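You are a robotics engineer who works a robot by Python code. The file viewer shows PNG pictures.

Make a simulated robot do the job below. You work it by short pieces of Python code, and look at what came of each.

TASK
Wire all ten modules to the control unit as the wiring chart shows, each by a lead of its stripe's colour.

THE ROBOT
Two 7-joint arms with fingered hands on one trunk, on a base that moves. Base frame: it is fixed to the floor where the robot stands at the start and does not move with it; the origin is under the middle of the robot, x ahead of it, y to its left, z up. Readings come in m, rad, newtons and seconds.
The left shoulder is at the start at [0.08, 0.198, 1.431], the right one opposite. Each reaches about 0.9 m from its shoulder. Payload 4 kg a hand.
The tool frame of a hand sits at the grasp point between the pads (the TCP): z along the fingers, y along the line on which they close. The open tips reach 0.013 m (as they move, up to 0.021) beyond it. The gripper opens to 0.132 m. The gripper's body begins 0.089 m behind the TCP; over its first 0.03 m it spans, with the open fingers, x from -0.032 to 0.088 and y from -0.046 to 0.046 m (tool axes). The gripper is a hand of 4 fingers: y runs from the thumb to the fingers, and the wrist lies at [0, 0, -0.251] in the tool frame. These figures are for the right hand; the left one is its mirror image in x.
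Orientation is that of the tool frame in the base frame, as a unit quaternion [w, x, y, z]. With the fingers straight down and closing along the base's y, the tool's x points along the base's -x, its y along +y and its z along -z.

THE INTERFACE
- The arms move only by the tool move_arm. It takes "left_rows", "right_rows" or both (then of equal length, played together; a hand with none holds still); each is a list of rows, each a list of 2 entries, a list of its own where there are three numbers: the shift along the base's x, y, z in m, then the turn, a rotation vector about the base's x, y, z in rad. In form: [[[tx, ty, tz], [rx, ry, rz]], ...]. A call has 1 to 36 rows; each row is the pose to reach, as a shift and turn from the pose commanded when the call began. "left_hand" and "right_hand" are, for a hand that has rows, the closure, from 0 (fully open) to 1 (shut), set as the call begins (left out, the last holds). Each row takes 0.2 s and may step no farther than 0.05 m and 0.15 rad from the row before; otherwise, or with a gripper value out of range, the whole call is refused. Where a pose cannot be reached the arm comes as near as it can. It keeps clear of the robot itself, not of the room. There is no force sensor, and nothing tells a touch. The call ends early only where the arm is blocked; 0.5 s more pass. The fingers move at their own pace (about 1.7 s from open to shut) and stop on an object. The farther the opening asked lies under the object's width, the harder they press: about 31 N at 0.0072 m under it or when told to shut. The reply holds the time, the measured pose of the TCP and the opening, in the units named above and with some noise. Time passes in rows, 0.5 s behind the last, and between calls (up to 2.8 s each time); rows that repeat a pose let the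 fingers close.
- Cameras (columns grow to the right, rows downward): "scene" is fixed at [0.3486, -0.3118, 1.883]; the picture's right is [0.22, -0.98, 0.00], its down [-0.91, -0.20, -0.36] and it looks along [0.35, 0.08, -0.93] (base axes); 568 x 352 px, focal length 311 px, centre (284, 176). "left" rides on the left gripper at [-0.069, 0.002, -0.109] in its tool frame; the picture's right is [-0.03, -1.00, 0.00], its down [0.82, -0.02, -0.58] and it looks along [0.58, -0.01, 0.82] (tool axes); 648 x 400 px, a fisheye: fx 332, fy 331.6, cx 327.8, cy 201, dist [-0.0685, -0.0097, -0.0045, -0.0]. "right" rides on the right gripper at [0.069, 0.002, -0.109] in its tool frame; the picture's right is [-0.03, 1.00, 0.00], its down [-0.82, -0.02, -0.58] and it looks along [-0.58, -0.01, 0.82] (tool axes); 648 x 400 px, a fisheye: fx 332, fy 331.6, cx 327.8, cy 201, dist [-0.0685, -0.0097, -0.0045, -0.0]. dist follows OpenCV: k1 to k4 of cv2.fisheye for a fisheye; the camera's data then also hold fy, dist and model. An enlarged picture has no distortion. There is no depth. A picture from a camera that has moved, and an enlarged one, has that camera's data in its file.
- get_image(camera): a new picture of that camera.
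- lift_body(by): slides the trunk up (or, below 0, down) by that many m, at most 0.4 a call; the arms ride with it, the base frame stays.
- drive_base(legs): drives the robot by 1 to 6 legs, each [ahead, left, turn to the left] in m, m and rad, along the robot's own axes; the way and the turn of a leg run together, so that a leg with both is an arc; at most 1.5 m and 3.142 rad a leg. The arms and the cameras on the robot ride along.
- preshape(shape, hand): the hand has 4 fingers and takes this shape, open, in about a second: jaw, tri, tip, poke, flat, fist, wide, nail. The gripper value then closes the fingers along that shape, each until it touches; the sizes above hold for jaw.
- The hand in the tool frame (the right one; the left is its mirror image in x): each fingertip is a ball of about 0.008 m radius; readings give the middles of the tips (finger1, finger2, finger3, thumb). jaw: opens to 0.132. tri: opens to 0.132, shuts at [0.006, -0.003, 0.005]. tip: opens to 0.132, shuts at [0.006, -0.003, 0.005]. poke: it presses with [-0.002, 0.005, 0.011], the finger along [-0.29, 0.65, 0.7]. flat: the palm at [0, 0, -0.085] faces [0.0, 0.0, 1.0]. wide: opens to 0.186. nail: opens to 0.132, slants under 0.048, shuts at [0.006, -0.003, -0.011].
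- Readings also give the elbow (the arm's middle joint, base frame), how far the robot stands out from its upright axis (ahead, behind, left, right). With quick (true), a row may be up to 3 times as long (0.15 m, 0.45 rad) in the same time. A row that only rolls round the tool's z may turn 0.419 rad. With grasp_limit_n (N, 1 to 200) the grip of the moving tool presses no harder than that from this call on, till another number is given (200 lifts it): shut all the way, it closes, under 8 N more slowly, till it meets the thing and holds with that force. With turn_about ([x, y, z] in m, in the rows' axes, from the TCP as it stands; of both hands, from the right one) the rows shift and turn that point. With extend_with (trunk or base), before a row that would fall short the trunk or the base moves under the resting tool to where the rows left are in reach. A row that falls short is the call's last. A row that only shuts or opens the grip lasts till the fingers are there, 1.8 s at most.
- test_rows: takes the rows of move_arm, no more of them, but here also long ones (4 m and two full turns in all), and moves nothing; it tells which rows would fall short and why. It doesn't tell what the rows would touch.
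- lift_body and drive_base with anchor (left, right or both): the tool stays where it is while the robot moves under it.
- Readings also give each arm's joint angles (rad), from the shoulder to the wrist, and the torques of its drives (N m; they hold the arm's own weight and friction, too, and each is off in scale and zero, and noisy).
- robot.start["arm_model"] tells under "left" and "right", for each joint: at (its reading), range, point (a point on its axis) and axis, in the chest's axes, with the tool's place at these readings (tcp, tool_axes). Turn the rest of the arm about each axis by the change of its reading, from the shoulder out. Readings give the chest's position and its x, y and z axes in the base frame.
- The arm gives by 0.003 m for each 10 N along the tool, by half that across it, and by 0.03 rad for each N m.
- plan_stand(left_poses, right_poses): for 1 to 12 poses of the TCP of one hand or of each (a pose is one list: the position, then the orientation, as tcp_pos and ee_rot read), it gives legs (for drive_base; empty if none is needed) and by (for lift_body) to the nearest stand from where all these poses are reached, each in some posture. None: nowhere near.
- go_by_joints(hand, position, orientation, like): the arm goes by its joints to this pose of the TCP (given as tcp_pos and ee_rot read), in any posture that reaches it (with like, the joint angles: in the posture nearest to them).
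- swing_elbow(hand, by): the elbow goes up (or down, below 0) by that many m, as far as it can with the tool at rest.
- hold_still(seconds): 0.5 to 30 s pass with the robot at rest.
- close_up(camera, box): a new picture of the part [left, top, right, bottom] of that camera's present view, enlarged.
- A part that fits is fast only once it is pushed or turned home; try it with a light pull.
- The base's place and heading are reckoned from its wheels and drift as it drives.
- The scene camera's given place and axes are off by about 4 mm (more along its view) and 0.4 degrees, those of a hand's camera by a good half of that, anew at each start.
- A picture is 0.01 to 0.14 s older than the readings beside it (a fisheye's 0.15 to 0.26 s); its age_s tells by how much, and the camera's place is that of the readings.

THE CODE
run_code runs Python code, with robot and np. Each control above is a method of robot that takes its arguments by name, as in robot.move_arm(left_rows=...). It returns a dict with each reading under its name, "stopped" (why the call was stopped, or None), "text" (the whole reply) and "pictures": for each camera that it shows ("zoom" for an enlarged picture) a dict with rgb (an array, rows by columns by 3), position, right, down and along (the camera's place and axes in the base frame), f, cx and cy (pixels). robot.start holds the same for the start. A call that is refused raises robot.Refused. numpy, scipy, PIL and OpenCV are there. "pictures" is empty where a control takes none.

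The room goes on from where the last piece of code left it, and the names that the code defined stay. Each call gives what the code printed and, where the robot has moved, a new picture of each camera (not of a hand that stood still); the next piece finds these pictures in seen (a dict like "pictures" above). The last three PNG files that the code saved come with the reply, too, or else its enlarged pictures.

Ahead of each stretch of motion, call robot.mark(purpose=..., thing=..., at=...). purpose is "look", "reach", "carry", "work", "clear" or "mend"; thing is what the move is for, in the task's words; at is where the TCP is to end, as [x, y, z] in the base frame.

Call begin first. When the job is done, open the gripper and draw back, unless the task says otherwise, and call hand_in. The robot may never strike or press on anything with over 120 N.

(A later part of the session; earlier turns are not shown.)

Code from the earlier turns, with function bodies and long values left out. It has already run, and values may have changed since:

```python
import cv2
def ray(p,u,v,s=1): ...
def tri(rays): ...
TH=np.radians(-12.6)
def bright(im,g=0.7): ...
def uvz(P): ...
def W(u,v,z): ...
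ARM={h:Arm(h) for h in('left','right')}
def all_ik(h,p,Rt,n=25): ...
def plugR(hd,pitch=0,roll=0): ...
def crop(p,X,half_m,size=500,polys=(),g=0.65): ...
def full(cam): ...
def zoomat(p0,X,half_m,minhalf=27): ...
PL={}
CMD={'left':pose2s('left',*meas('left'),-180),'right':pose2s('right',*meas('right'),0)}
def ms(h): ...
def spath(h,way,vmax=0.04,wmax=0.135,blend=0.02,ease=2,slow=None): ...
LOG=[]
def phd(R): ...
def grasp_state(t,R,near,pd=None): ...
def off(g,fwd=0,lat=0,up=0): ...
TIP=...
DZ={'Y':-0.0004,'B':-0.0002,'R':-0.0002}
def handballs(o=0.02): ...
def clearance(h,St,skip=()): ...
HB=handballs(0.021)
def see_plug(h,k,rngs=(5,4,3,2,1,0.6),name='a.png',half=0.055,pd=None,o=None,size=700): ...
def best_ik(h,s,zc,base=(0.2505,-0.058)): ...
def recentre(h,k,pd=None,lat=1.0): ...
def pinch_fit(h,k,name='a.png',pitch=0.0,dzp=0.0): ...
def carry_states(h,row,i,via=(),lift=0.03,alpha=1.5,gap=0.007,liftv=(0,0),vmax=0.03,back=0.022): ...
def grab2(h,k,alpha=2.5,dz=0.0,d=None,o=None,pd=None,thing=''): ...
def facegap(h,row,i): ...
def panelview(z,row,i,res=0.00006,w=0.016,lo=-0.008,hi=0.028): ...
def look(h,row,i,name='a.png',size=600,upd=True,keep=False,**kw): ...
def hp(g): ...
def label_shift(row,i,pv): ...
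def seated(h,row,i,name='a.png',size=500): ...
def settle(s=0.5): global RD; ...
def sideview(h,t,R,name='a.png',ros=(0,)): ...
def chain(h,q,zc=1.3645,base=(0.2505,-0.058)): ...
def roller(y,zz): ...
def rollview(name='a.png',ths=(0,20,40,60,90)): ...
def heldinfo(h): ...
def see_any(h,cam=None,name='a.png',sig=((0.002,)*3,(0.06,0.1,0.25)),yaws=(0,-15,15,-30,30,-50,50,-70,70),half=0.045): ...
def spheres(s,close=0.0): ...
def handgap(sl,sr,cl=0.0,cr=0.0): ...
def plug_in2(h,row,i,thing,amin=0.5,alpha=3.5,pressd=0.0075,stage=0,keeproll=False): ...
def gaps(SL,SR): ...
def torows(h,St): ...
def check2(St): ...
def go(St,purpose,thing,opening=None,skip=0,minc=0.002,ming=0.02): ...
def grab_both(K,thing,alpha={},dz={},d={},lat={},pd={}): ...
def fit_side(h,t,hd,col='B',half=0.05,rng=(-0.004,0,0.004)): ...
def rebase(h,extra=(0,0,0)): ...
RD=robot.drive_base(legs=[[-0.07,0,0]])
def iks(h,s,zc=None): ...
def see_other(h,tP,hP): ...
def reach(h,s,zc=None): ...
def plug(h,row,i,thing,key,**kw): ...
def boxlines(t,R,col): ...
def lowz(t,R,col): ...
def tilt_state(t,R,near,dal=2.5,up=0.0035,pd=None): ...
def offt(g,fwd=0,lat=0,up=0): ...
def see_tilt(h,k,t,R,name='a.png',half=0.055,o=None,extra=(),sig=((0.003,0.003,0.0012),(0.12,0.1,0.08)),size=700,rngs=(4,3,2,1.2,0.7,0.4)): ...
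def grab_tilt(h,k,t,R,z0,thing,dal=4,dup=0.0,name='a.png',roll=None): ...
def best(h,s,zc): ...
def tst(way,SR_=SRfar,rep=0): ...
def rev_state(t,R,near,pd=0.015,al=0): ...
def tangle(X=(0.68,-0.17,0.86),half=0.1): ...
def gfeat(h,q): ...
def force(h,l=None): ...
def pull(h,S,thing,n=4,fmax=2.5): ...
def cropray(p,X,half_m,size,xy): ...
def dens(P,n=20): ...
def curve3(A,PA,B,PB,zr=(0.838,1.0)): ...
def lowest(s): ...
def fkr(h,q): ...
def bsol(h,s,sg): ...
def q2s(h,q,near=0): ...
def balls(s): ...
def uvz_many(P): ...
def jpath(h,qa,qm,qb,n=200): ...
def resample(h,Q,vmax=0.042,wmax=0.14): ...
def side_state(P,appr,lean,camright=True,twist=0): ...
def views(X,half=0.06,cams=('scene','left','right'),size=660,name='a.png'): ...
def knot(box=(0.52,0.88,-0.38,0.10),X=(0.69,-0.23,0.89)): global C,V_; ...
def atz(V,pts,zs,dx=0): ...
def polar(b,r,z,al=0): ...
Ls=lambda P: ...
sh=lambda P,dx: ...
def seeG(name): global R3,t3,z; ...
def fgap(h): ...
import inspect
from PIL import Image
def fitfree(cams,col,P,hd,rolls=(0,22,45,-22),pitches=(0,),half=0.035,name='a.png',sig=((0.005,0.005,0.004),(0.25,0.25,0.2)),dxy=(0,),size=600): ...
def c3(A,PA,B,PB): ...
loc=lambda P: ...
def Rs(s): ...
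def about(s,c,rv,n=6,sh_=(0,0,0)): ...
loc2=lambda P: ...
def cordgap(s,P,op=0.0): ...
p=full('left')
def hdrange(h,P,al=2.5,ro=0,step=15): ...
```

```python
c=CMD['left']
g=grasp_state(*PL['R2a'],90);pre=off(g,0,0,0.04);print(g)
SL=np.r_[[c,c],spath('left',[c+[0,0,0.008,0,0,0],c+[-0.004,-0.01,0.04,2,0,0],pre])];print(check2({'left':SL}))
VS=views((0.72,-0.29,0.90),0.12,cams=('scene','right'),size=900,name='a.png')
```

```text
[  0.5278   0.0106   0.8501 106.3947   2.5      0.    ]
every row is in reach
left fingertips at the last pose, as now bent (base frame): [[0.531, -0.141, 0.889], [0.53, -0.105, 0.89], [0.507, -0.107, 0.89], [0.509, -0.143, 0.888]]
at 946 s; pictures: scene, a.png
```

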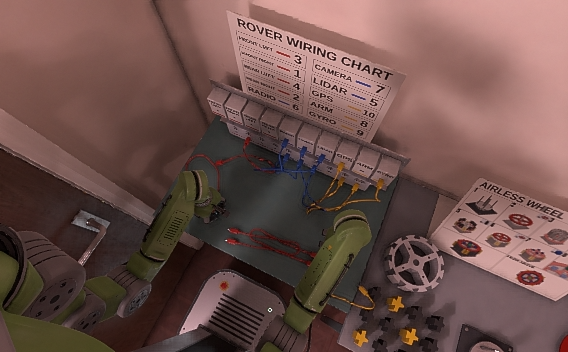

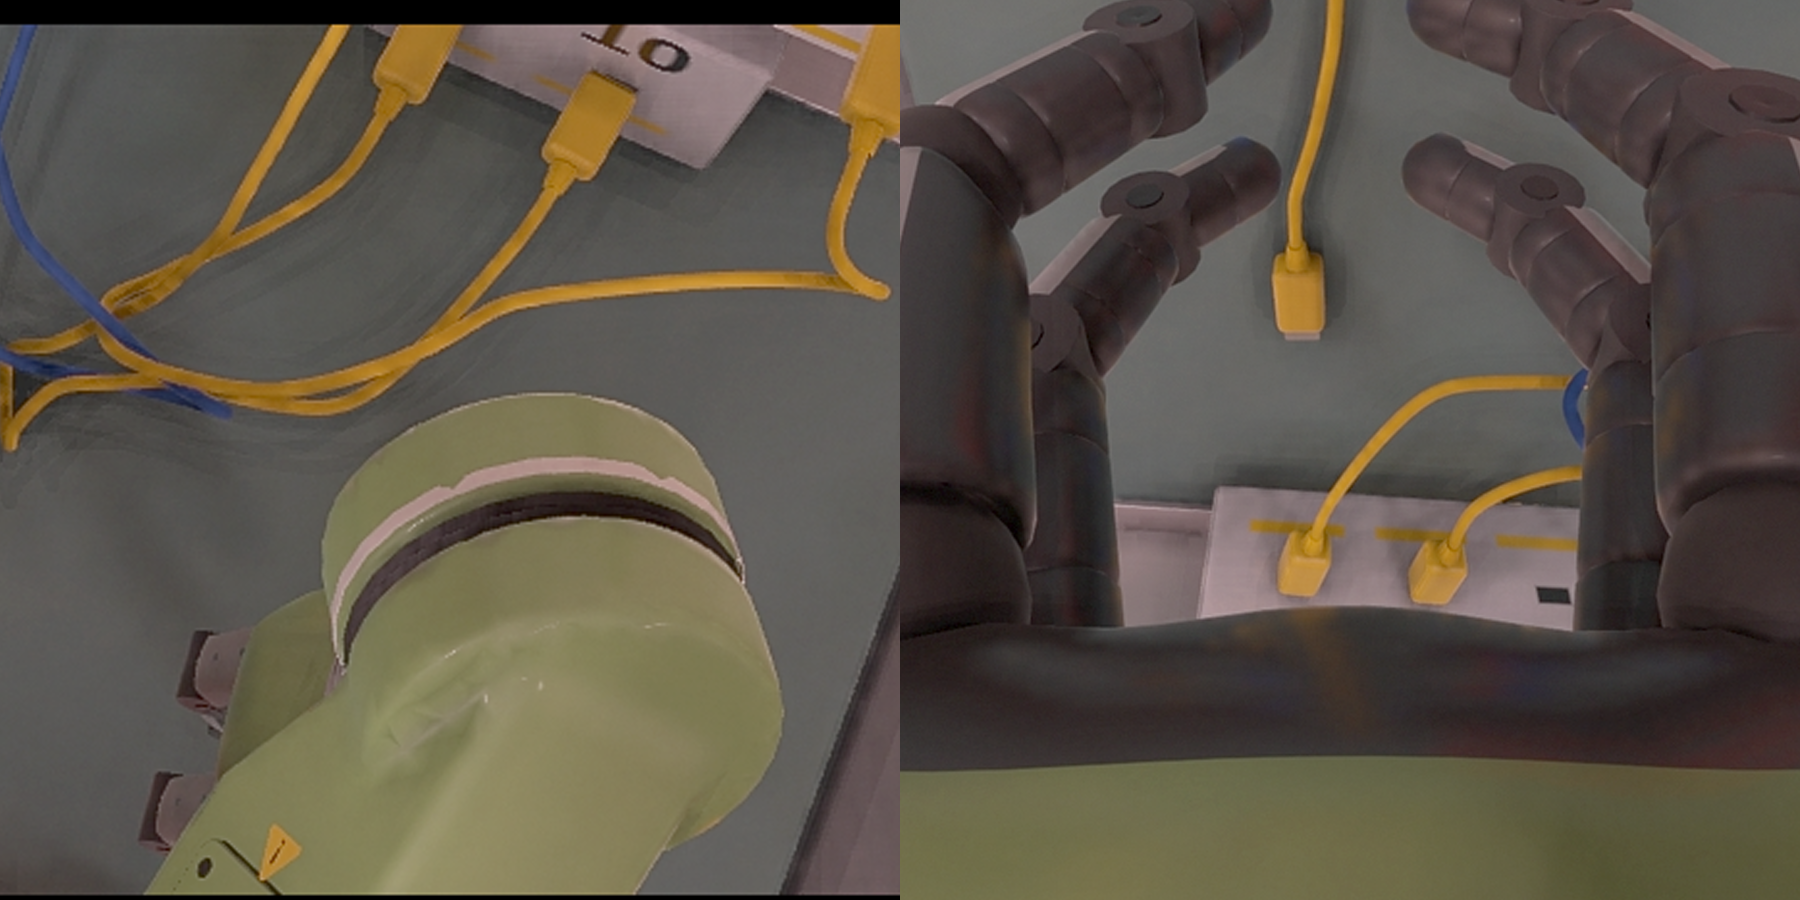

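```python
def marg(h,s,zc):
    Q=iks(h,np.array(s,float),zc)
    if not Q: return None
    m,q=max(Q,key=lambda x:x[0]);return round(m,2),q.round(1)
for zc in (1.378,1.34,1.31,1.28):
    print(zc,'p4',marg('right',[0.823,0.018,0.888,0,0,-8],zc),'RL',marg('right',[0.823,0.10,0.993,0,0,0],zc),'| left FL',marg('left',[0.823,0.228,0.993,0,0,0],zc))
for ro in (0,-5,-8,-10,-12): print(ro,clearance('left',[np.array([0.8225,0.018,0.888,0,0,ro])]))
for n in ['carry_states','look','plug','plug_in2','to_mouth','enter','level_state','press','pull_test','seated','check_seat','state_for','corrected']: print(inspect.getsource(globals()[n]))
```

```text
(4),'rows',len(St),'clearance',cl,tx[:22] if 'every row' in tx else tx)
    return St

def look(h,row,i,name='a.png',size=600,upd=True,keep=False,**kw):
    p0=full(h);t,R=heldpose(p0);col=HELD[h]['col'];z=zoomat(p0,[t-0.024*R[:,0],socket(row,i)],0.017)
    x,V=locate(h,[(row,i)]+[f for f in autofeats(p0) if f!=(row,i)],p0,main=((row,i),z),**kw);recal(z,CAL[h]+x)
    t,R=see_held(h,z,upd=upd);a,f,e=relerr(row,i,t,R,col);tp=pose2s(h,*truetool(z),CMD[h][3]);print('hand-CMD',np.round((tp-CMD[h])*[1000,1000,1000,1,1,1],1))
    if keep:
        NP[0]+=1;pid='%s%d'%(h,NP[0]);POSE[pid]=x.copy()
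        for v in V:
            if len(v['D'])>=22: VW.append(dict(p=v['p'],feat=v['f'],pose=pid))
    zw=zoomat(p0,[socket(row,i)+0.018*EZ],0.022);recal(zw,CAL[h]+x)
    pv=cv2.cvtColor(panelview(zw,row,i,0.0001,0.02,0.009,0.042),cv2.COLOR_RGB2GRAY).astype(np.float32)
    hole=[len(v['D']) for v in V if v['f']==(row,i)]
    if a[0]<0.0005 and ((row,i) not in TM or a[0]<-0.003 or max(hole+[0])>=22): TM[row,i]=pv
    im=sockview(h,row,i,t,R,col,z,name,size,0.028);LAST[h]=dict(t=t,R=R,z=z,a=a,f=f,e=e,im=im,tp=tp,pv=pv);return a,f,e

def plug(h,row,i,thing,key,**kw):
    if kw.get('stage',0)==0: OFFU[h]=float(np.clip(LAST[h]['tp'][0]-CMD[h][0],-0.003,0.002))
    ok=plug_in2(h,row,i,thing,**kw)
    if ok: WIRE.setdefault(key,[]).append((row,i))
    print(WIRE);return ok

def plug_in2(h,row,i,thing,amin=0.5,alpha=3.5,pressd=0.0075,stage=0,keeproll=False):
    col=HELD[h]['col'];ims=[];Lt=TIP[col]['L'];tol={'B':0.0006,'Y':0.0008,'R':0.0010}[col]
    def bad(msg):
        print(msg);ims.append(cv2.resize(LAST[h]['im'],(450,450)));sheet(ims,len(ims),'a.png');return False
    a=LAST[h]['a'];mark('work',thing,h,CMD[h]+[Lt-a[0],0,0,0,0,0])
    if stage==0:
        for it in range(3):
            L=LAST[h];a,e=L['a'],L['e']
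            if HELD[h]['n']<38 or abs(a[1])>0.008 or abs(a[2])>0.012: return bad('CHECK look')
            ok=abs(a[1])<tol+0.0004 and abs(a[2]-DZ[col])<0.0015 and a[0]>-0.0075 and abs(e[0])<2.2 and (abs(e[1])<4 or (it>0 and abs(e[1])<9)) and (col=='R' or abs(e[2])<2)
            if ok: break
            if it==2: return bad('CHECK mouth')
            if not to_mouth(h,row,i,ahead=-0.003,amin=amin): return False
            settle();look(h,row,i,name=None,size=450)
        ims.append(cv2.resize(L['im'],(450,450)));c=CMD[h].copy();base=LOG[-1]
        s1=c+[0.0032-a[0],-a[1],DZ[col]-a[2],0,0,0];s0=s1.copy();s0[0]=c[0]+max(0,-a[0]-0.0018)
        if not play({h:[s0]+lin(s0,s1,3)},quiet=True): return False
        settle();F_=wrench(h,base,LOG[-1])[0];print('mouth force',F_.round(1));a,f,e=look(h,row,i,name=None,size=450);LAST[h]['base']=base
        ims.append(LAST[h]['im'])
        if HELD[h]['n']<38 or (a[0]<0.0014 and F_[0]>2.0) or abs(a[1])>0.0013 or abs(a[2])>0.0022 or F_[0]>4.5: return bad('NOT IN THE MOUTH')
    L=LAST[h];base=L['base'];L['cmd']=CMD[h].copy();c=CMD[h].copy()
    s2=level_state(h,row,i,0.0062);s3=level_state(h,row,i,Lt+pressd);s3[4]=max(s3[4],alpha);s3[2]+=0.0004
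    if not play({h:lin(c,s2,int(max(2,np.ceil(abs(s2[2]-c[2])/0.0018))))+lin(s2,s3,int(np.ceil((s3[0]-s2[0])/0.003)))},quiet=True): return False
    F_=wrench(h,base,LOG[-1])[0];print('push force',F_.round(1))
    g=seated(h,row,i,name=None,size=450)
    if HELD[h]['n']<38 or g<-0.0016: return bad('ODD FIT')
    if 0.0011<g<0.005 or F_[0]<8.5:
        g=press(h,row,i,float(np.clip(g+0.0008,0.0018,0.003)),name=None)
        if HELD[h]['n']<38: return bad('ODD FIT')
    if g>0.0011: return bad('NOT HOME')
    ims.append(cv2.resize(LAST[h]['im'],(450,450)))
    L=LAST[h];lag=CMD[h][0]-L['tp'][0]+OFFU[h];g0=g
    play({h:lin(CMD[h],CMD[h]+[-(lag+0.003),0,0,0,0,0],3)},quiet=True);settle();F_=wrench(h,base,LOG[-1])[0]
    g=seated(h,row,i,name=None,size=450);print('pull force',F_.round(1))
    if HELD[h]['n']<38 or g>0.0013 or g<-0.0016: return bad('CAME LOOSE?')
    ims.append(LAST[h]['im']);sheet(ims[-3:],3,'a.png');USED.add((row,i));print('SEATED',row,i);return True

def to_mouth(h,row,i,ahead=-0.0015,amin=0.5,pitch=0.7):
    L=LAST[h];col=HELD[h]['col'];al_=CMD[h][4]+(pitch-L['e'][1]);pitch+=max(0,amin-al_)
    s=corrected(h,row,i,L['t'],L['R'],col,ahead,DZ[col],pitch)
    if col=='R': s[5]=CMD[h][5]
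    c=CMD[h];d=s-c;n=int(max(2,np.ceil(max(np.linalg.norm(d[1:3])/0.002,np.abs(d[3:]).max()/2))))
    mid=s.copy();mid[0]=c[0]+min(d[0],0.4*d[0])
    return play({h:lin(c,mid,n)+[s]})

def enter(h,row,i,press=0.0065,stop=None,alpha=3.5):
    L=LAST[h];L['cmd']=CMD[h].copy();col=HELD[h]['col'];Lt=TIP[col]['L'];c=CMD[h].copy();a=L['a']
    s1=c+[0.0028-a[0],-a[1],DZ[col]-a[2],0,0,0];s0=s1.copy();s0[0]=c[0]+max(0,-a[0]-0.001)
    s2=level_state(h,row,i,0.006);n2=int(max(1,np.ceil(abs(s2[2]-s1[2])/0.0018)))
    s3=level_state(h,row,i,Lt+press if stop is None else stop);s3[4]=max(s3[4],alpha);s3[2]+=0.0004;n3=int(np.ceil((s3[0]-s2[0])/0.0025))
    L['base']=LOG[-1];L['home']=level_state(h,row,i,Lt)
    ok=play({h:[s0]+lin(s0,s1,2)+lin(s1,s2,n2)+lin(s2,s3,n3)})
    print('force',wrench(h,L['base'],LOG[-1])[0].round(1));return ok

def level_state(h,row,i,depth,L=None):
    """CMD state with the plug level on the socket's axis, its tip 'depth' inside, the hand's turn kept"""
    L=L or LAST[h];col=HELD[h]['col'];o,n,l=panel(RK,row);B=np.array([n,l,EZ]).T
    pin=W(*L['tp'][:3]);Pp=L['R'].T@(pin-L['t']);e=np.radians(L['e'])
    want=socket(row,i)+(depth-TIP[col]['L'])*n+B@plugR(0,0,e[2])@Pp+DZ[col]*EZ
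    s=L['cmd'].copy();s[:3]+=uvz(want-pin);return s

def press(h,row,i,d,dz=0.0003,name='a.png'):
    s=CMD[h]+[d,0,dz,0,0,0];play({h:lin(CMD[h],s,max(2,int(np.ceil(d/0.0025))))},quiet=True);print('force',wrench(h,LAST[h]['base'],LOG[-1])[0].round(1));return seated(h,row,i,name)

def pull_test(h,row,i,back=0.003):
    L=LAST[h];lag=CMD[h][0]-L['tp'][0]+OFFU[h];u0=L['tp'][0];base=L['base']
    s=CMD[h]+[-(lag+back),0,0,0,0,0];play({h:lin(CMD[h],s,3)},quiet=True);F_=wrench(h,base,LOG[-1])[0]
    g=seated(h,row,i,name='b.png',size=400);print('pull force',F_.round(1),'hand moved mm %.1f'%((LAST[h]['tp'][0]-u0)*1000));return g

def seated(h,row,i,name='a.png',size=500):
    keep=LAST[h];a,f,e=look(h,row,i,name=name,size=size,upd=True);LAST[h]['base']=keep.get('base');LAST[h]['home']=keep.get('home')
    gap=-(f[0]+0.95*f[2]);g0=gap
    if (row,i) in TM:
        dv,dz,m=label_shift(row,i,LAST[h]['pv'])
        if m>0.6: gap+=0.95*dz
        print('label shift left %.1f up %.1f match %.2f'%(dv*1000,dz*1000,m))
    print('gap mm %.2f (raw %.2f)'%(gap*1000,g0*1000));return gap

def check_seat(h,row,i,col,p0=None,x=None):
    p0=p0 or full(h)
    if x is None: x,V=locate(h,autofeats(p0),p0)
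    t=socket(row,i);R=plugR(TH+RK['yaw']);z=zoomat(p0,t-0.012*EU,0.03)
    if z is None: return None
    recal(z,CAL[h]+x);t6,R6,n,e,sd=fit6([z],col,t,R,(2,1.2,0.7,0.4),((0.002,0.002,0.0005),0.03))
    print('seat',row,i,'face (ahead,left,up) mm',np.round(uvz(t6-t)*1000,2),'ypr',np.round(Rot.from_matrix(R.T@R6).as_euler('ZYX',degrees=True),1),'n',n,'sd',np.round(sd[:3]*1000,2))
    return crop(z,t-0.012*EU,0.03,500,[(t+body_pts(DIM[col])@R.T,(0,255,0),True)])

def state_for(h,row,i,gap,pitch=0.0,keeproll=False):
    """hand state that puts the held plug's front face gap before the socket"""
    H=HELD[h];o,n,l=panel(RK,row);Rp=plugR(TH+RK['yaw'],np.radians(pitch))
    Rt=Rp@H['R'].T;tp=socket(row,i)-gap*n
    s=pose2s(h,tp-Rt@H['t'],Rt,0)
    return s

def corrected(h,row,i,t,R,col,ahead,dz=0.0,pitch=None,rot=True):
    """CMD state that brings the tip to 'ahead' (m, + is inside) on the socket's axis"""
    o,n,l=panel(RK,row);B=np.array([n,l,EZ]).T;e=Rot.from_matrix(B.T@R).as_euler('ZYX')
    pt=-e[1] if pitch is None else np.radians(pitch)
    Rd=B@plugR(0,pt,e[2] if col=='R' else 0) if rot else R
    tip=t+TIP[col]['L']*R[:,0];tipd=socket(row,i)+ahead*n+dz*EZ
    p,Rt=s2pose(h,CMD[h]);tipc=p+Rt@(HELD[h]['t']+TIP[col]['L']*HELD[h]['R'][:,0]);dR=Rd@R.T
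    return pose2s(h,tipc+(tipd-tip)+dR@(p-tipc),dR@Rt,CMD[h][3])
at 946 s; pictures: none, as the robot has not moved
```

```python
for zc in (1.378,1.34,1.31,1.28):
    print(zc,'p4',marg('right',[0.823,0.018,0.888,0,0,-8],zc),'RL',marg('right',[0.823,0.10,0.993,0,0,0],zc),'| left FL',marg('left',[0.823,0.228,0.993,0,0,0],zc),'p3',marg('left',[0.823,0.07,0.888,0,0,0],zc))
for ro in (0,-5,-8,-10,-12): print(ro,clearance('left',[np.array([0.8225,0.018,0.888,0,0,ro])]))
print(HB.round(3)); print(TIP,DZ)
```

```text
1.378 p4 None RL None | left FL (np.float64(0.52), array([ 0.2,  0.4,  0.8,  0.6,  0.8, -2.3, -0.9])) p3 (np.float64(0.74), array([-0.1,  0.6,  0.3,  0.8,  0.7, -2. , -0.8]))
1.34 p4 None RL None | left FL (np.float64(0.46), array([ 0.2,  0.5,  0.9,  0.5,  0.9, -2.4, -0.8])) p3 (np.float64(0.7), array([-0.1,  0.5,  0.5,  0.7,  0.8, -2.2, -0.7]))
1.31 p4 (np.float64(0.32), array([-0.5,  1.2, -0. ,  0.4,  0.5, -1.9, -0.4])) RL None | left FL (np.float64(0.36), array([ 0.2,  0.5,  1. ,  0.4,  0.9, -2.4, -0.8])) p3 (np.float64(0.61), array([-0.1,  0.5,  0.6,  0.7,  0.8, -2.3, -0.6]))
1.28 p4 (np.float64(0.43), array([-0.5,  1.1,  0.1,  0.5,  0.6, -2.1, -0.4])) RL None | left FL (np.float64(0.29), array([ 0.2,  0.5,  1. ,  0.4,  1. , -2.6, -0.7])) p3 (np.float64(0.53), array([-0.1,  0.4,  0.8,  0.6,  0.8, -2.3, -0.6]))
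0 (-0.0085, (1, 5), 0, 14)
-5 (-0.0021, 'rack', 0, 32)
-8 (-0.0021, 'rack', 0, 32)
-10 (-0.0021, 'rack', 0, 32)
-12 (-0.0021, 'rack', 0, 32)
[[ 0.     0.019  0.     0.008]
 [ 0.     0.026  0.008  0.008]
 [ 0.     0.034  0.015  0.01 ]
 [ 0.     0.039  0.033  0.011]
 [ 0.     0.044  0.05   0.012]
 [ 0.     0.038  0.072  0.013]
 [ 0.     0.031  0.098  0.015]
 [ 0.     0.02   0.125  0.017]
 [ 0.    -0.019  0.     0.008]
 [ 0.    -0.026  0.008  0.008]
 [ 0.    -0.034  0.015  0.01 ]
 [ 0.    -0.039  0.033  0.011]
 [ 0.    -0.044  0.05   0.012]
 [ 0.    -0.038  0.072  0.013]
 [ 0.    -0.031  0.098  0.015]
 [ 0.    -0.02   0.125  0.017]
 [-0.036  0.019  0.     0.008]
 [-0.036  0.026  0.008  0.008]
 [-0.036  0.034  0.015  0.01 ]
 [-0.036  0.039  0.033  0.011]
 [-0.036  0.044  0.05   0.012]
 [-0.036  0.038  0.072  0.013]
 [-0.036  0.031  0.098  0.015]
 [-0.036  0.02   0.125  0.017]
 [-0.036 -0.019  0.     0.008]
 [-0.036 -0.026  0.008  0.008]
 [-0.036 -0.034  0.015  0.01 ]
 [-0.036 -0.039  0.033  0.011]
 [-0.036 -0.044  0.05   0.012]
 [-0.036 -0.038  0.072  0.013]
 [-0.036 -0.031  0.098  0.015]
 [-0.036 -0.02   0.125  0.017]
 [-0.018  0.     0.15   0.04 ]
 [-0.018  0.     0.19   0.045]
 [-0.09   0.     0.118  0.024]]
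{'Y': {'L': 0.009, 'w': 0.0124, 'h': 0.0048, 'cz': 0.0012, 'cy': 0.0005, 'cl': 0.0025}, 'B': {'L': 0.013, 'w': 0.012, 'h': 0.008, 'cz': 0.0023, 'cy': 0.0001, 'cl': 0.0018}, 'R': {'L': 0.0095, 'w': 0.0056, 'h': 0.0056, 'cz': 0.0012, 'cy': 0.0012, 'cl': 0.002}} {'Y': -0.0004, 'B': -0.0002, 'R': -0.0002}
at 946 s; pictures: none, as the robot has not moved
```

```python
p=full('scene');X=W(0.53,-0.45,0.845)
z=zoomat(p,X,0.13);a=crop(z,X,0.13,900,[]);VS={'scene':(z,X,0.13,900)}
s0=robot.start['pictures']['scene']['rgb'];s1=p['rgb']
def cut(im): return cv2.resize(bright(im[170:352,330:568],0.65),None,fx=3.78,fy=2.4725,interpolation=cv2.INTER_CUBIC)[:450,:900]
b=np.vstack([cut(s0),cut(s1)]);print(b.shape)
Image.fromarray(np.hstack([a[:b.shape[0]],b])).save('a.png')
```

```text
(900, 900, 3)
at 946 s; pictures: a.png
```

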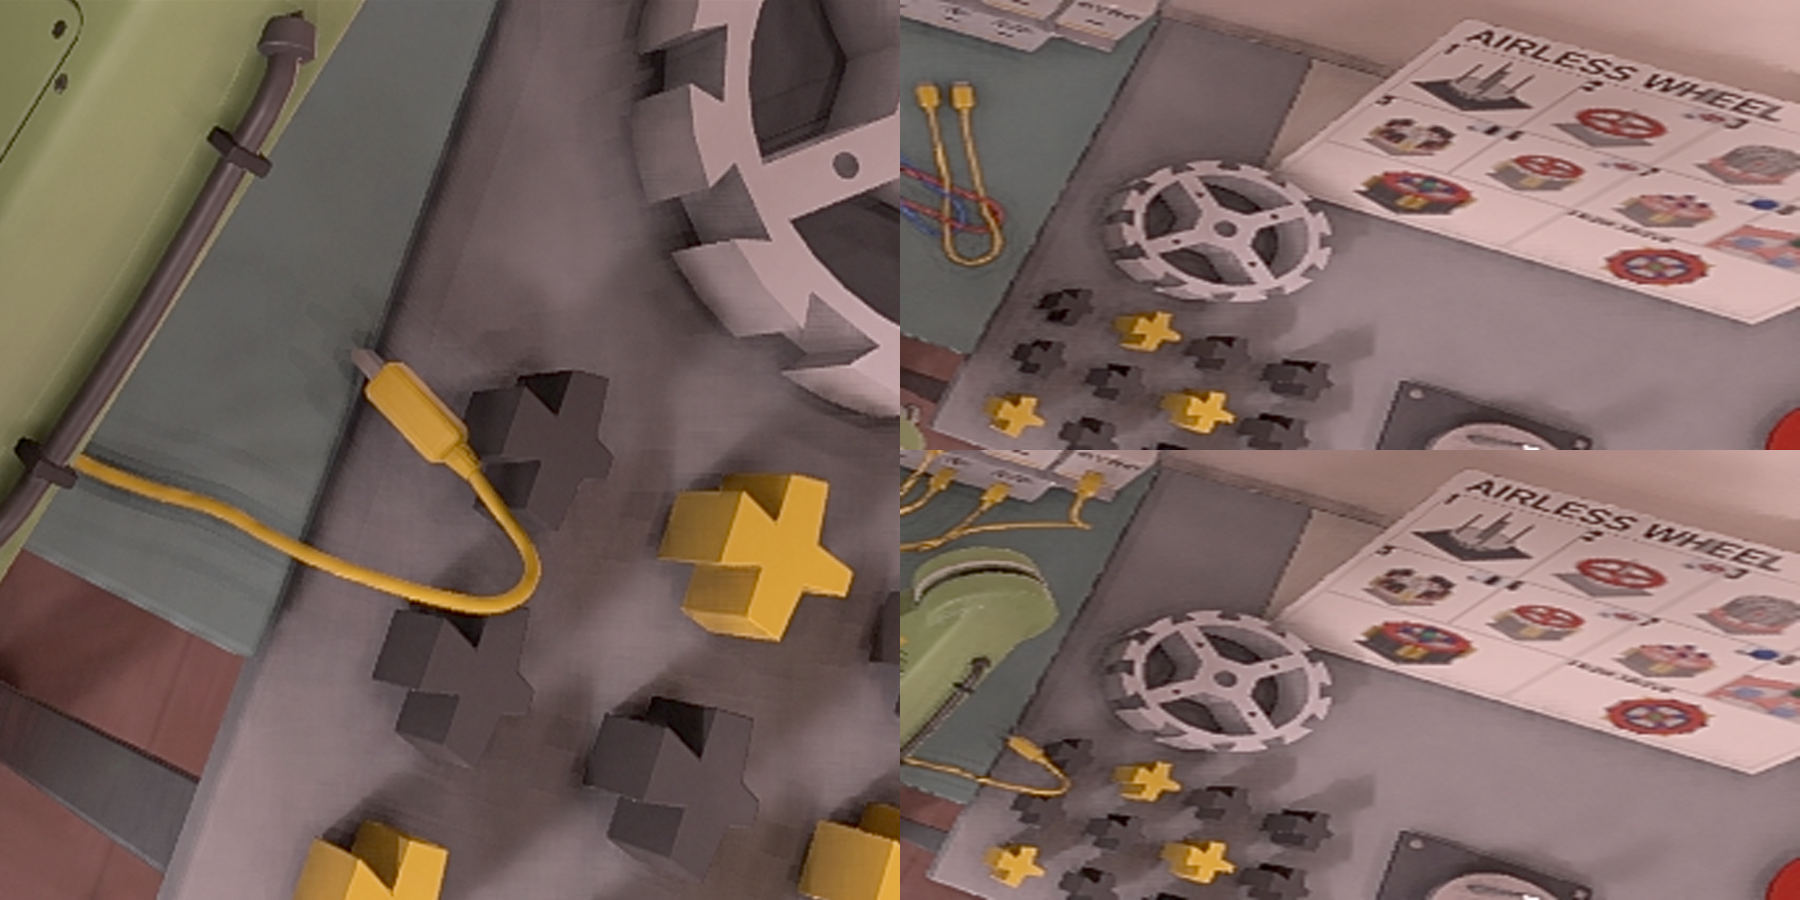

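```python
VR=views((0.55,-0.46,0.82),0.09,cams=('scene','right'),size=900,name='a.png');print(VR.keys())
```

```text
dict_keys(['scene', 'right'])
at 946 s; pictures: a.png
```

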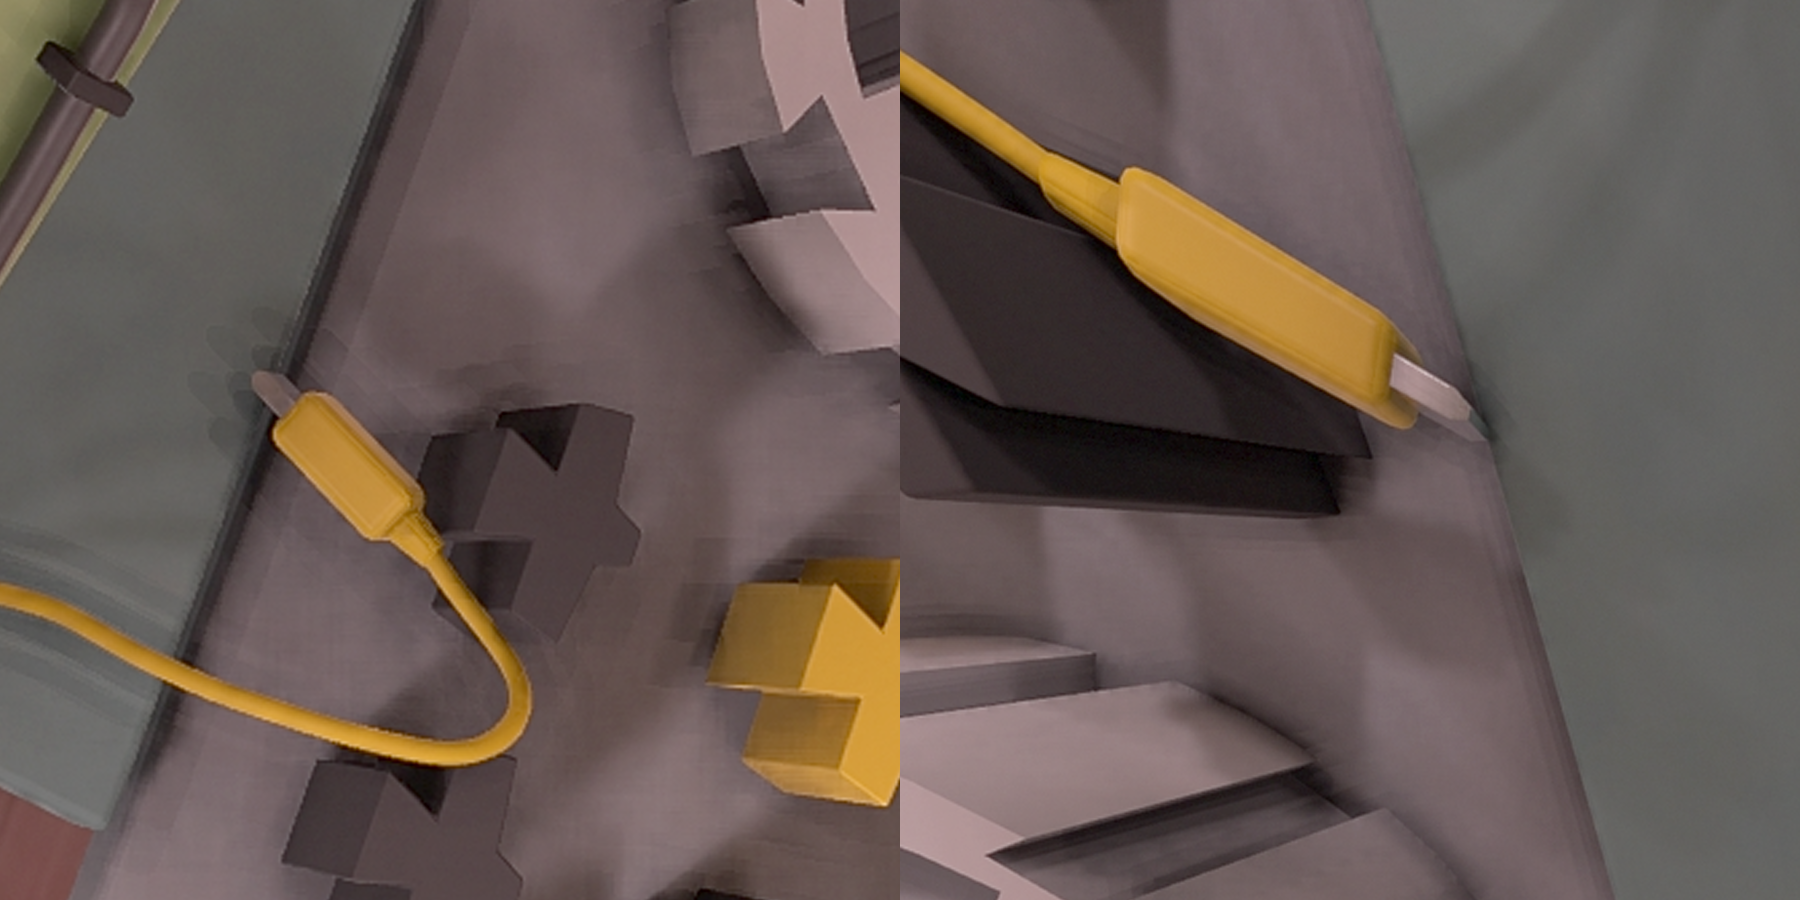

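```python
S_=VR['scene'];R_=VR['right']
def T2(a,b,A=None,B=None,dx=900):
    A=A or S_;B=B or R_;X,e=tri([cropray(*A,a),cropray(*B,(b[0]-dx,b[1]))])[:2];return uvz(X).round(4),np.round(e,4)
print('boot',T2((433,550),(1045,172)));print('tip',T2((262,380),(1470,420)))
print('part foot',T2((433,438),(1370,457)),T2((500,412),(1337,512)))
print('wheel corner',T2((727,228),(988,855)),T2((825,352),(1310,765)))
atz(S_,[(505,428),(580,404),(520,700),(470,755),(200,680)],(0.80,0.82,0.84,0.86))
```

```text
boot (array([ 0.526 , -0.4544,  0.8604]), array([0.0005, 0.0005]))
tip (array([ 0.5432, -0.4169,  0.8462]), array([0.0003, 0.0003]))
part foot (array([ 0.5506, -0.4562,  0.8202]), array([0.0001, 0.0001])) (array([ 0.5608, -0.4664,  0.8211]), array([0.0001, 0.0001]))
wheel corner (array([ 0.6033, -0.4756,  0.8983]), array([0.0038, 0.0038])) (array([ 0.6144, -0.5266,  0.7942]), array([0.0101, 0.0101]))
(505, 428) [(np.float64(0.5613), np.float64(-0.4731), np.float64(0.8)), (np.float64(0.5586), np.float64(-0.4686), np.float64(0.82)), (np.float64(0.5559), np.float64(-0.4641), np.float64(0.84)), (np.float64(0.5532), np.float64(-0.4596), np.float64(0.86))]
(580, 404) [(np.float64(0.5723), np.float64(-0.4854), np.float64(0.8)), (np.float64(0.5694), np.float64(-0.4806), np.float64(0.82)), (np.float64(0.5665), np.float64(-0.4759), np.float64(0.84)), (np.float64(0.5636), np.float64(-0.4711), np.float64(0.86))]
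(520, 700) [(np.float64(0.5141), np.float64(-0.4932), np.float64(0.8)), (np.float64(0.5123), np.float64(-0.4884), np.float64(0.82)), (np.float64(0.5104), np.float64(-0.4835), np.float64(0.84)), (np.float64(0.5086), np.float64(-0.4786), np.float64(0.86))]
(470, 755) [(np.float64(0.5002), np.float64(-0.4877), np.float64(0.8)), (np.float64(0.4986), np.float64(-0.4829), np.float64(0.82)), (np.float64(0.497), np.float64(-0.4781), np.float64(0.84)), (np.float64(0.4955), np.float64(-0.4733), np.float64(0.86))]
(200, 680) [(np.float64(0.4899), np.float64(-0.4342), np.float64(0.8)), (np.float64(0.4885), np.float64(-0.4304), np.float64(0.82)), (np.float64(0.4871), np.float64(-0.4266), np.float64(0.84)), (np.float64(0.4857), np.float64(-0.4228), np.float64(0.86))]
at 946 s; pictures: none, as the robot has not moved
```

```python
c=CMD['left'];g=grasp_state(*PL['R2a'],90);pre=off(g,0,0,0.04)
SL=np.r_[[c,c],spath('left',[c+[0,0,0.008,0,0,0],c+[-0.004,-0.01,0.04,2,0,0],pre])]
go({'left':SL},'reach','red lead for REAR LEFT',{'left':0.0215});settle()
r=see_plug('left','R2a');print(LOG[-1]['left_joint angles'],uvz(np.array(LOG[-1]['left_elbow'])))
```

```text
left t=948.4 [0.529  0.0086 0.8906] [106.9   2.9  -0.3] err mm [ 1.2 -2.   0.6] deg [ 0.5  0.4 -0.3] w=20.9 q [-0.54 -0.27  0.46  1.79  1.95  2.7   2.81]
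R2a left [0.52   0.0326] hd 104.0 moved [-2.2  2.8] n 42 res 0.08 | free dz 0.6 ypr [ 0.2 -0.2  1.1] 42
[-0.536, -0.272, 0.457, 1.792, 1.955, 2.698, 2.81] [0.279  0.132  1.0587]
at 949 s; pictures: scene, left, a.png
```

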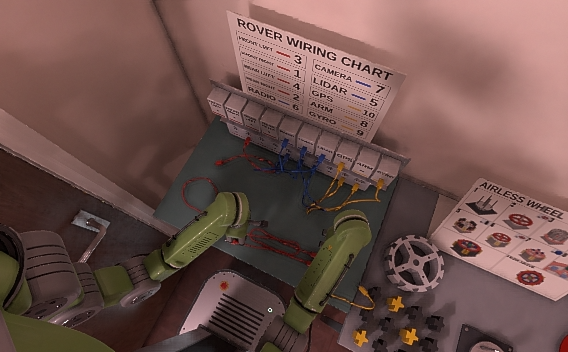

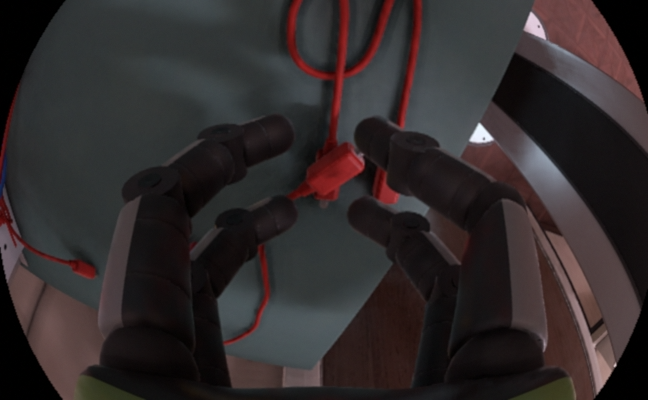

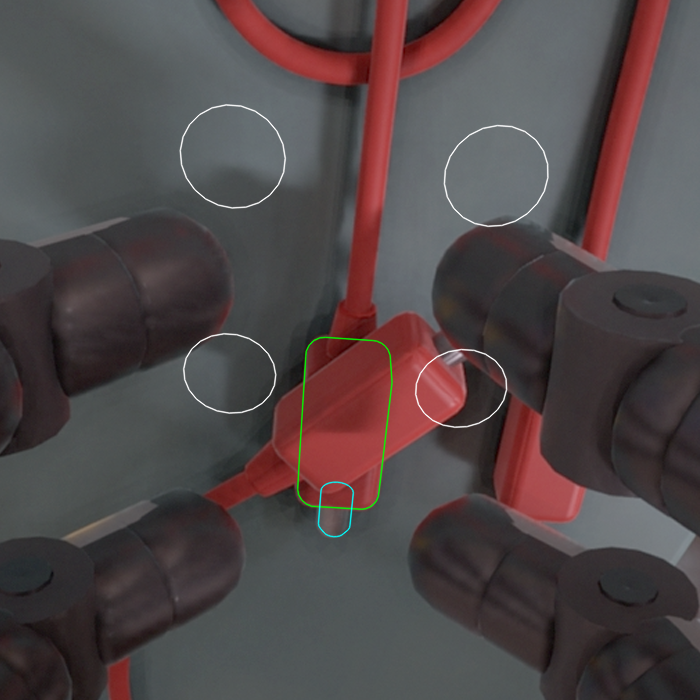

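```python
V_=views((0.56,0.07,0.855),0.13,cams=('scene',),size=900,name='a.png')
VL=views((0.54,0.04,0.86),0.07,cams=('left','right'),size=900,name='b.png');print(fgap('left'),force('left'))
```

```text
(np.float64(36.2), np.float64(37.8)) [ 0.9 -0.8 -1.4]
at 949 s; pictures: a.png, b.png
```

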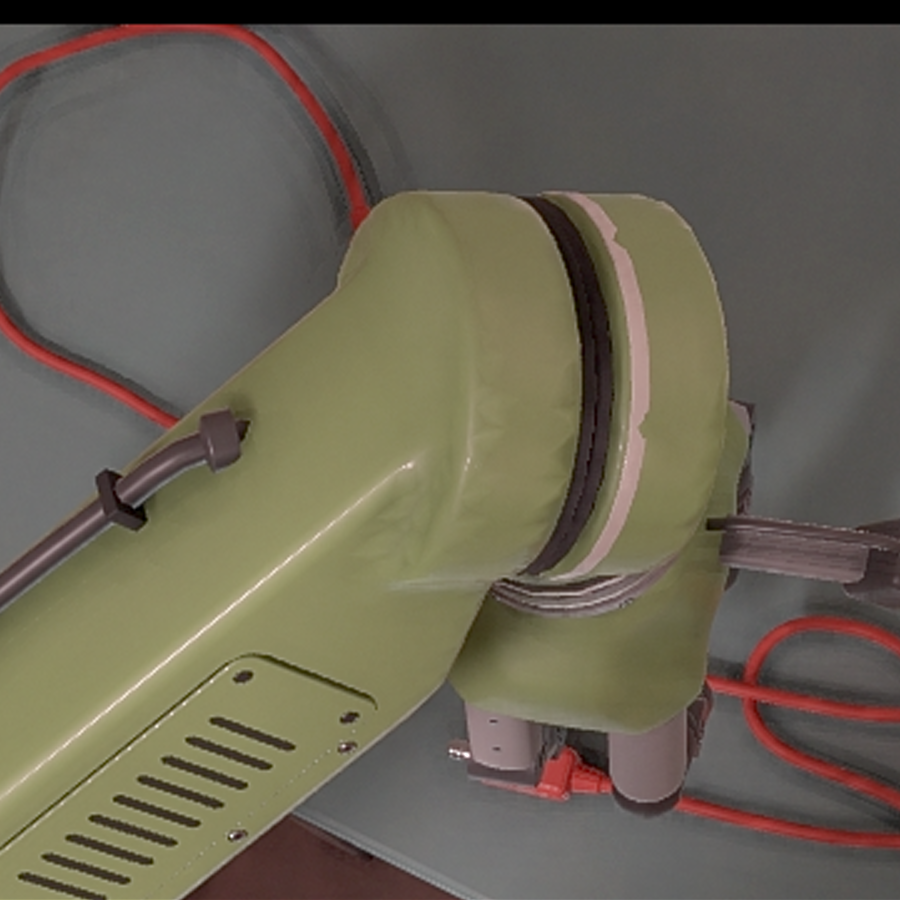

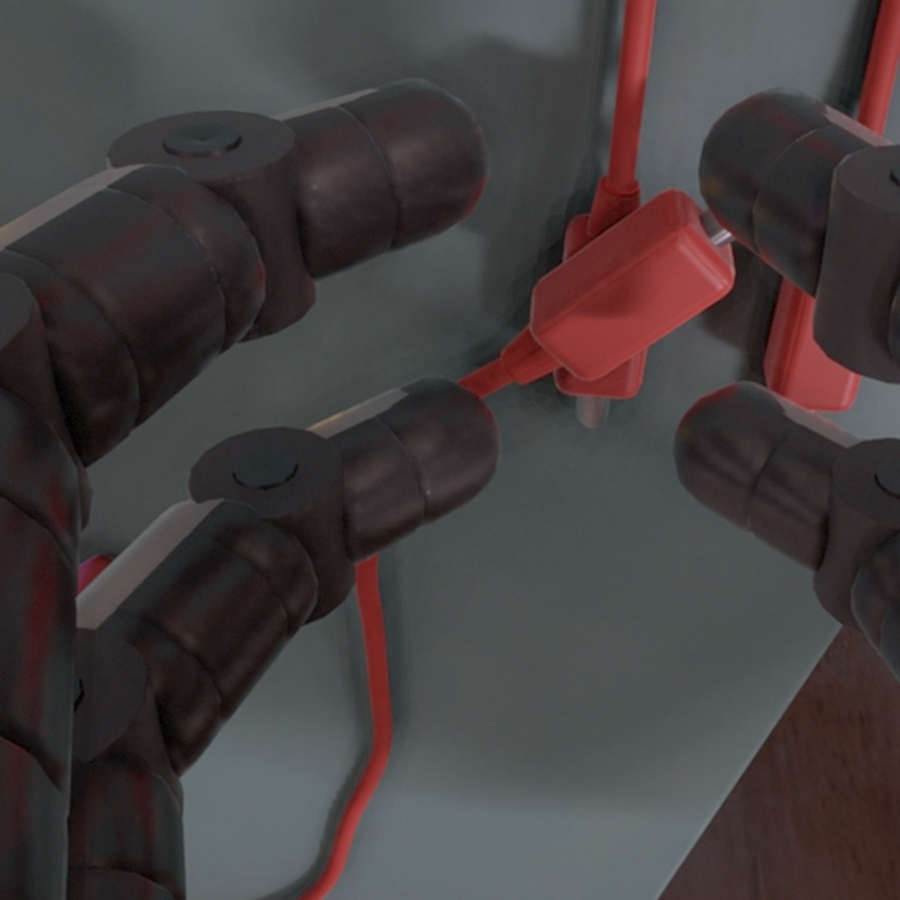

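```python
L_=VL['left'];m=ms('left')
atz(L_,[(635,290),(510,365),(715,232),(370,560)],(0.846,0.86,0.875,0.885))
best=None
for zc in (0.862,0.872,0.882):
    o,d=cropray(*L_,(635,290));X=uvz(o+d*(zc-o[2])/d[2])
    t,R=fitfree(('left',),'R',X,-138,rolls=(0,25,45,-25),pitches=(0,15,30),name='b%d.png'%int(zc*1000),sig=((0.004,0.004,0.008),(0.3,0.3,0.2)),size=500)
```

```text
(635, 290) [(np.float64(0.519), np.float64(0.0116), np.float64(0.846)), (np.float64(0.5223), np.float64(0.0032), np.float64(0.86)), (np.float64(0.5258), np.float64(-0.0058), np.float64(0.875)), (np.float64(0.5281), np.float64(-0.0118), np.float64(0.885))]
(510, 365) [(np.float64(0.5335), np.float64(0.0315), np.float64(0.846)), (np.float64(0.5354), np.float64(0.0213), np.float64(0.86)), (np.float64(0.5375), np.float64(0.0104), np.float64(0.875)), (np.float64(0.5389), np.float64(0.0031), np.float64(0.885))]
(715, 232) [(np.float64(0.5111), np.float64(-0.0018), np.float64(0.846)), (np.float64(0.5151), np.float64(-0.0089), np.float64(0.86)), (np.float64(0.5194), np.float64(-0.0166), np.float64(0.875)), (np.float64(0.5222), np.float64(-0.0217), np.float64(0.885))]
(370, 560) [(np.float64(0.5461), np.float64(0.083), np.float64(0.846)), (np.float64(0.5469), np.float64(0.068), np.float64(0.86)), (np.float64(0.5477), np.float64(0.052), np.float64(0.875)), (np.float64(0.5483), np.float64(0.0413), np.float64(0.885))]
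face [ 0.5167 -0.0064  0.8615] ypr [-122.2   -1.7    3.9] n 56 0.92 low 13.9
face [ 0.5158 -0.0057  0.8603] ypr [-148.7   39.8  -48.1] n 40 1.56 low 13.3
face [ 0.5162 -0.0066  0.8619] ypr [-152.6   39.7   21.5] n 44 0.78 low 14.9
at 949 s; pictures: b862.png, b872.png, b882.png
```

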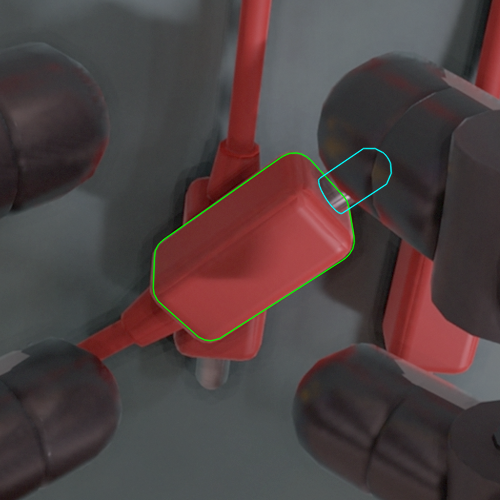

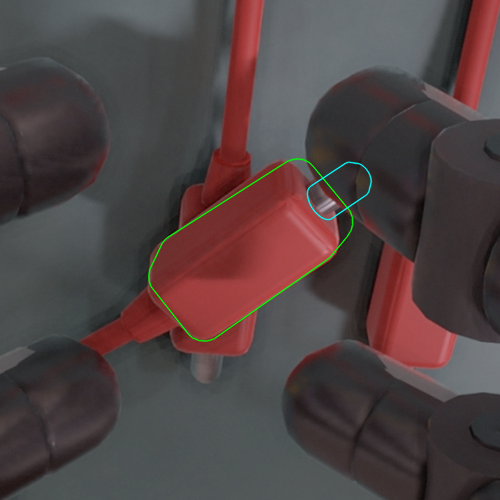

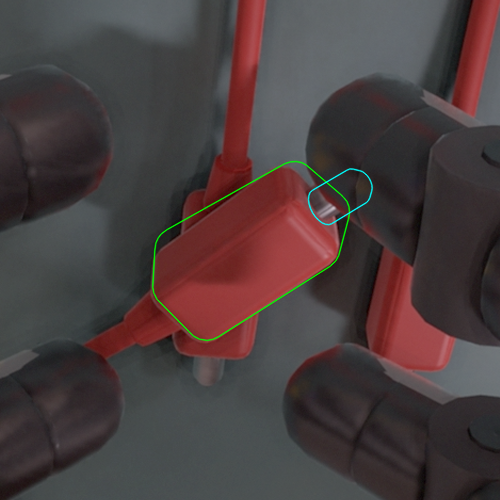

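```python
tA=W(0.5167,-0.0064,0.8615);RA=plugR(TH+np.radians(-122.2),0,0)
g=tilt_state(tA,RA,-120);pre=off(g,0,0,0.035);print(g)
S=spath('left',[[0.54,0.012,0.905,40,2.5,0],[0.54,0.012,0.905,-60,2.5,0],pre],wmax=0.14);print(len(S),check2({'left':S}),gaps(S,[CMD['right']]))
```

```text
[   0.5274    0.0105    0.865  -122.2       2.5       0.    ]
31 every row is in reach
left fingertips at the last pose, as now bent (base frame): [[0.529, -0.067, 0.898], [0.505, -0.093, 0.9], [0.53, -0.119, 0.9], [0.556, -0.094, 0.898]] 0.1591
at 949 s; pictures: scene
```

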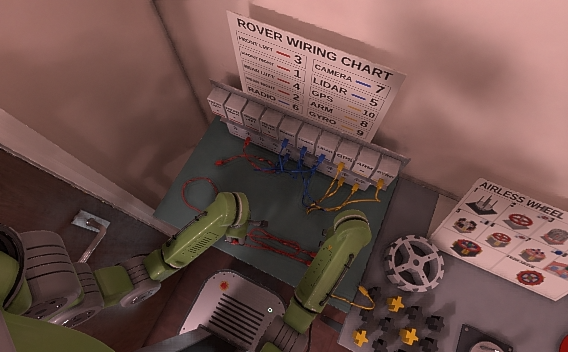

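```python
go({'left':S},'reach','red lead for REAR LEFT');settle()
t,R,z0=see_tilt('left','R4a',tA,RA,sig=((0.003,0.003,0.003),(0.3,0.2,0.1)))
```

```text
left t=955.5 [0.5279 0.0092 0.8994] [-121.9    2.5   -0.4] err mm [ 0.6 -1.3 -0.6] deg [ 0.3  0.  -0.4] w=20.9 q [-0.36 -0.7   1.13  1.4   2.33  2.32 -1.03]
R4a [ 0.5165 -0.0073  0.8633] ypr [-121.8   -2.8    0.9] n 67 0.36 moved [-0.2 -0.9  1.8] low 15.4 sd [0.5 0.6 1.1] [2.1 3.9 0.5]
at 956 s; pictures: scene, left, a.png
```

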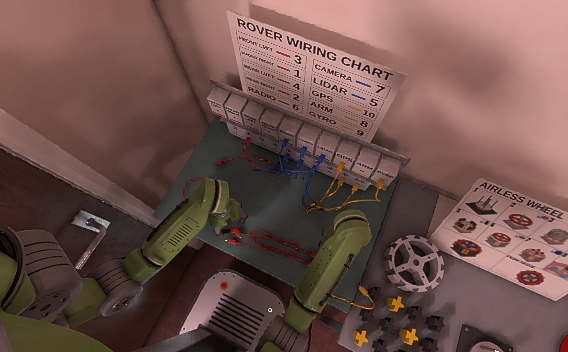

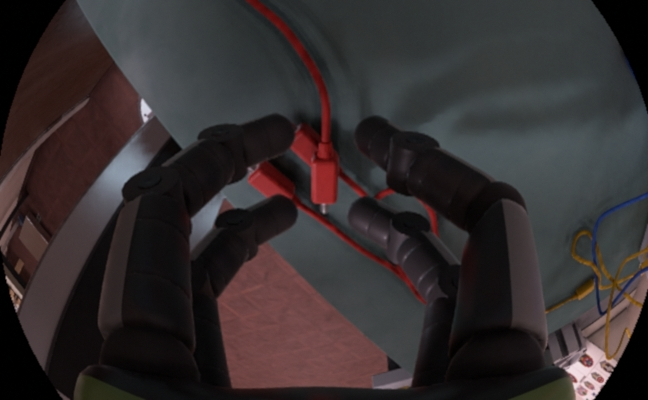

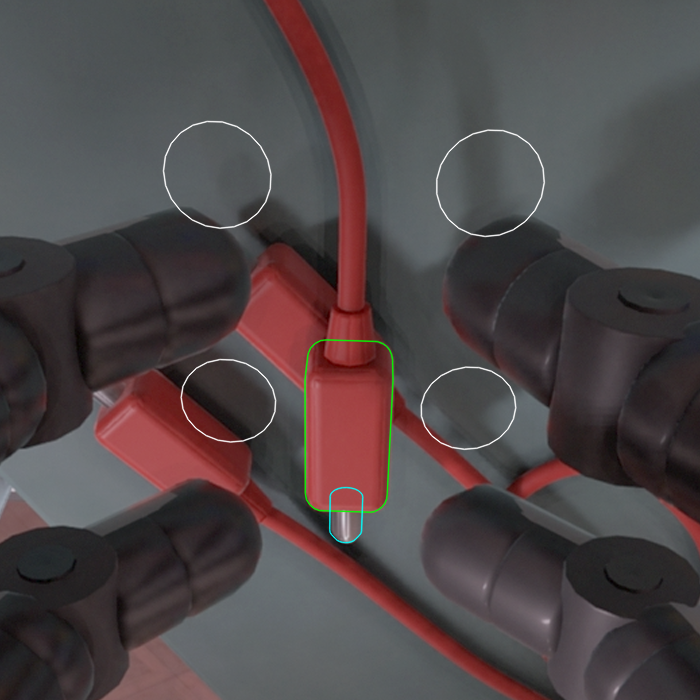

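```python
t,R,z0=see_tilt('left','R4a',t,R,name=None,extra=[VL['left'][0]],sig=((0.002,0.002,0.002),(0.1,0.1,0.1)),rngs=(2,1.2,0.7,0.4))
R=plugR(TH+np.radians(phd(R)),np.radians(1.0),0)
grab_tilt('left','R4a',t,R,z0,'red lead for REAR LEFT',dal=2.5,dup=0.0,roll=0);print(fgap('left'),CMD['left'])
```

```text
R4a [ 0.5164 -0.0073  0.8634] ypr [-121.9   -3.3    0.3] n 90 0.55 moved [-0.   0.   0.2] low 15.5 sd [0.1 0.1 0.2] [1.7 1.9 0.5]
landing force [ 0.4 -0.2 -0.1]
[0.1 0.  0.3] None
first [19.94 -0.14 -4.54  0.42 -4.7   0.86] 45
held [19.91 -0.14 -4.52  0.44 -4.79  0.9 ] n 45 res 0.56
(np.float64(23.8), np.float64(10.1)) [   0.527     0.0098    0.8666 -121.8894    3.5       0.    ]
at 958 s; pictures: scene, left, a.png
```

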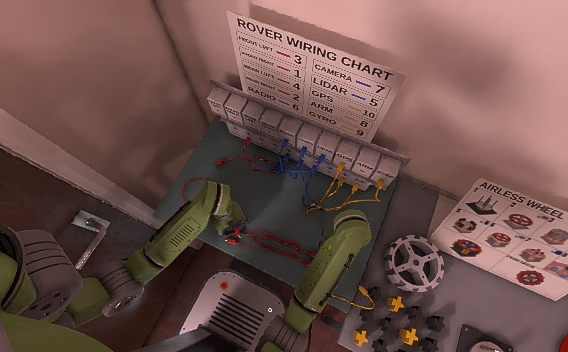

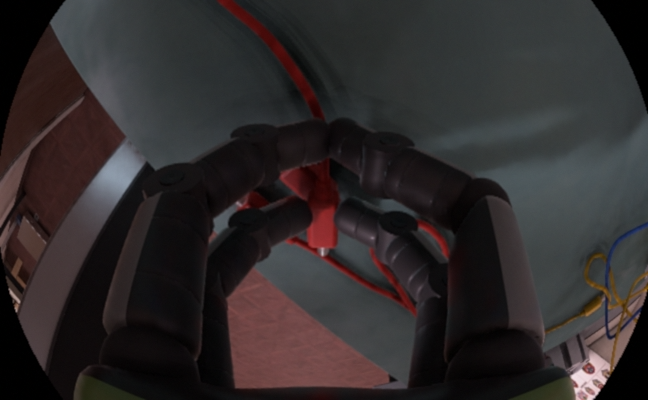

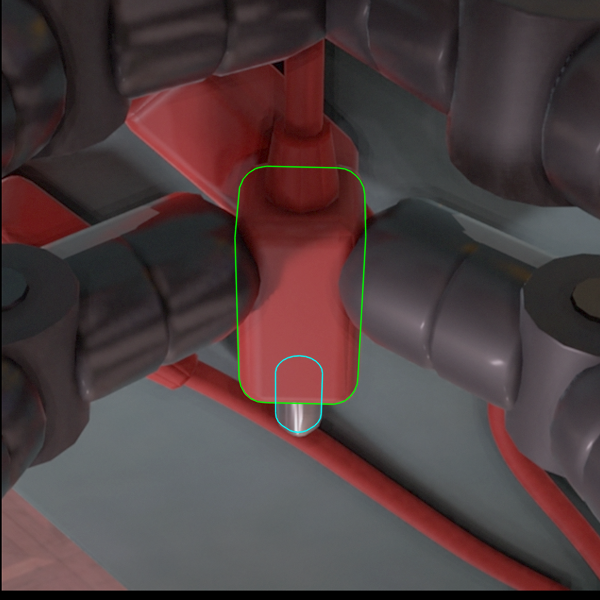

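```python
c=CMD['left'];S=spath('left',[c+[0.004,0.004,0.03,0,0,0],[0.60,0.05,0.92,-55,3.5,0],[0.675,0.075,0.92,-5,5,0]],vmax=0.03)
go({'left':S},'carry','red plug to port 4');settle()
V_=views((0.765,0.01,0.91),0.09,cams=('scene','left','right'),size=660,name='a.png')
```

```text
left t=962.4 [0.6756 0.0742 0.9191] [-4.5  5.  -0.2] err mm [ 0.6 -0.8 -0.9] deg [ 0.5  0.  -0.2] w=11.0 q [-0.17 -0.22  0.75  1.44  2.22  2.4   0.74]
at 963 s; pictures: scene, left, a.png
```

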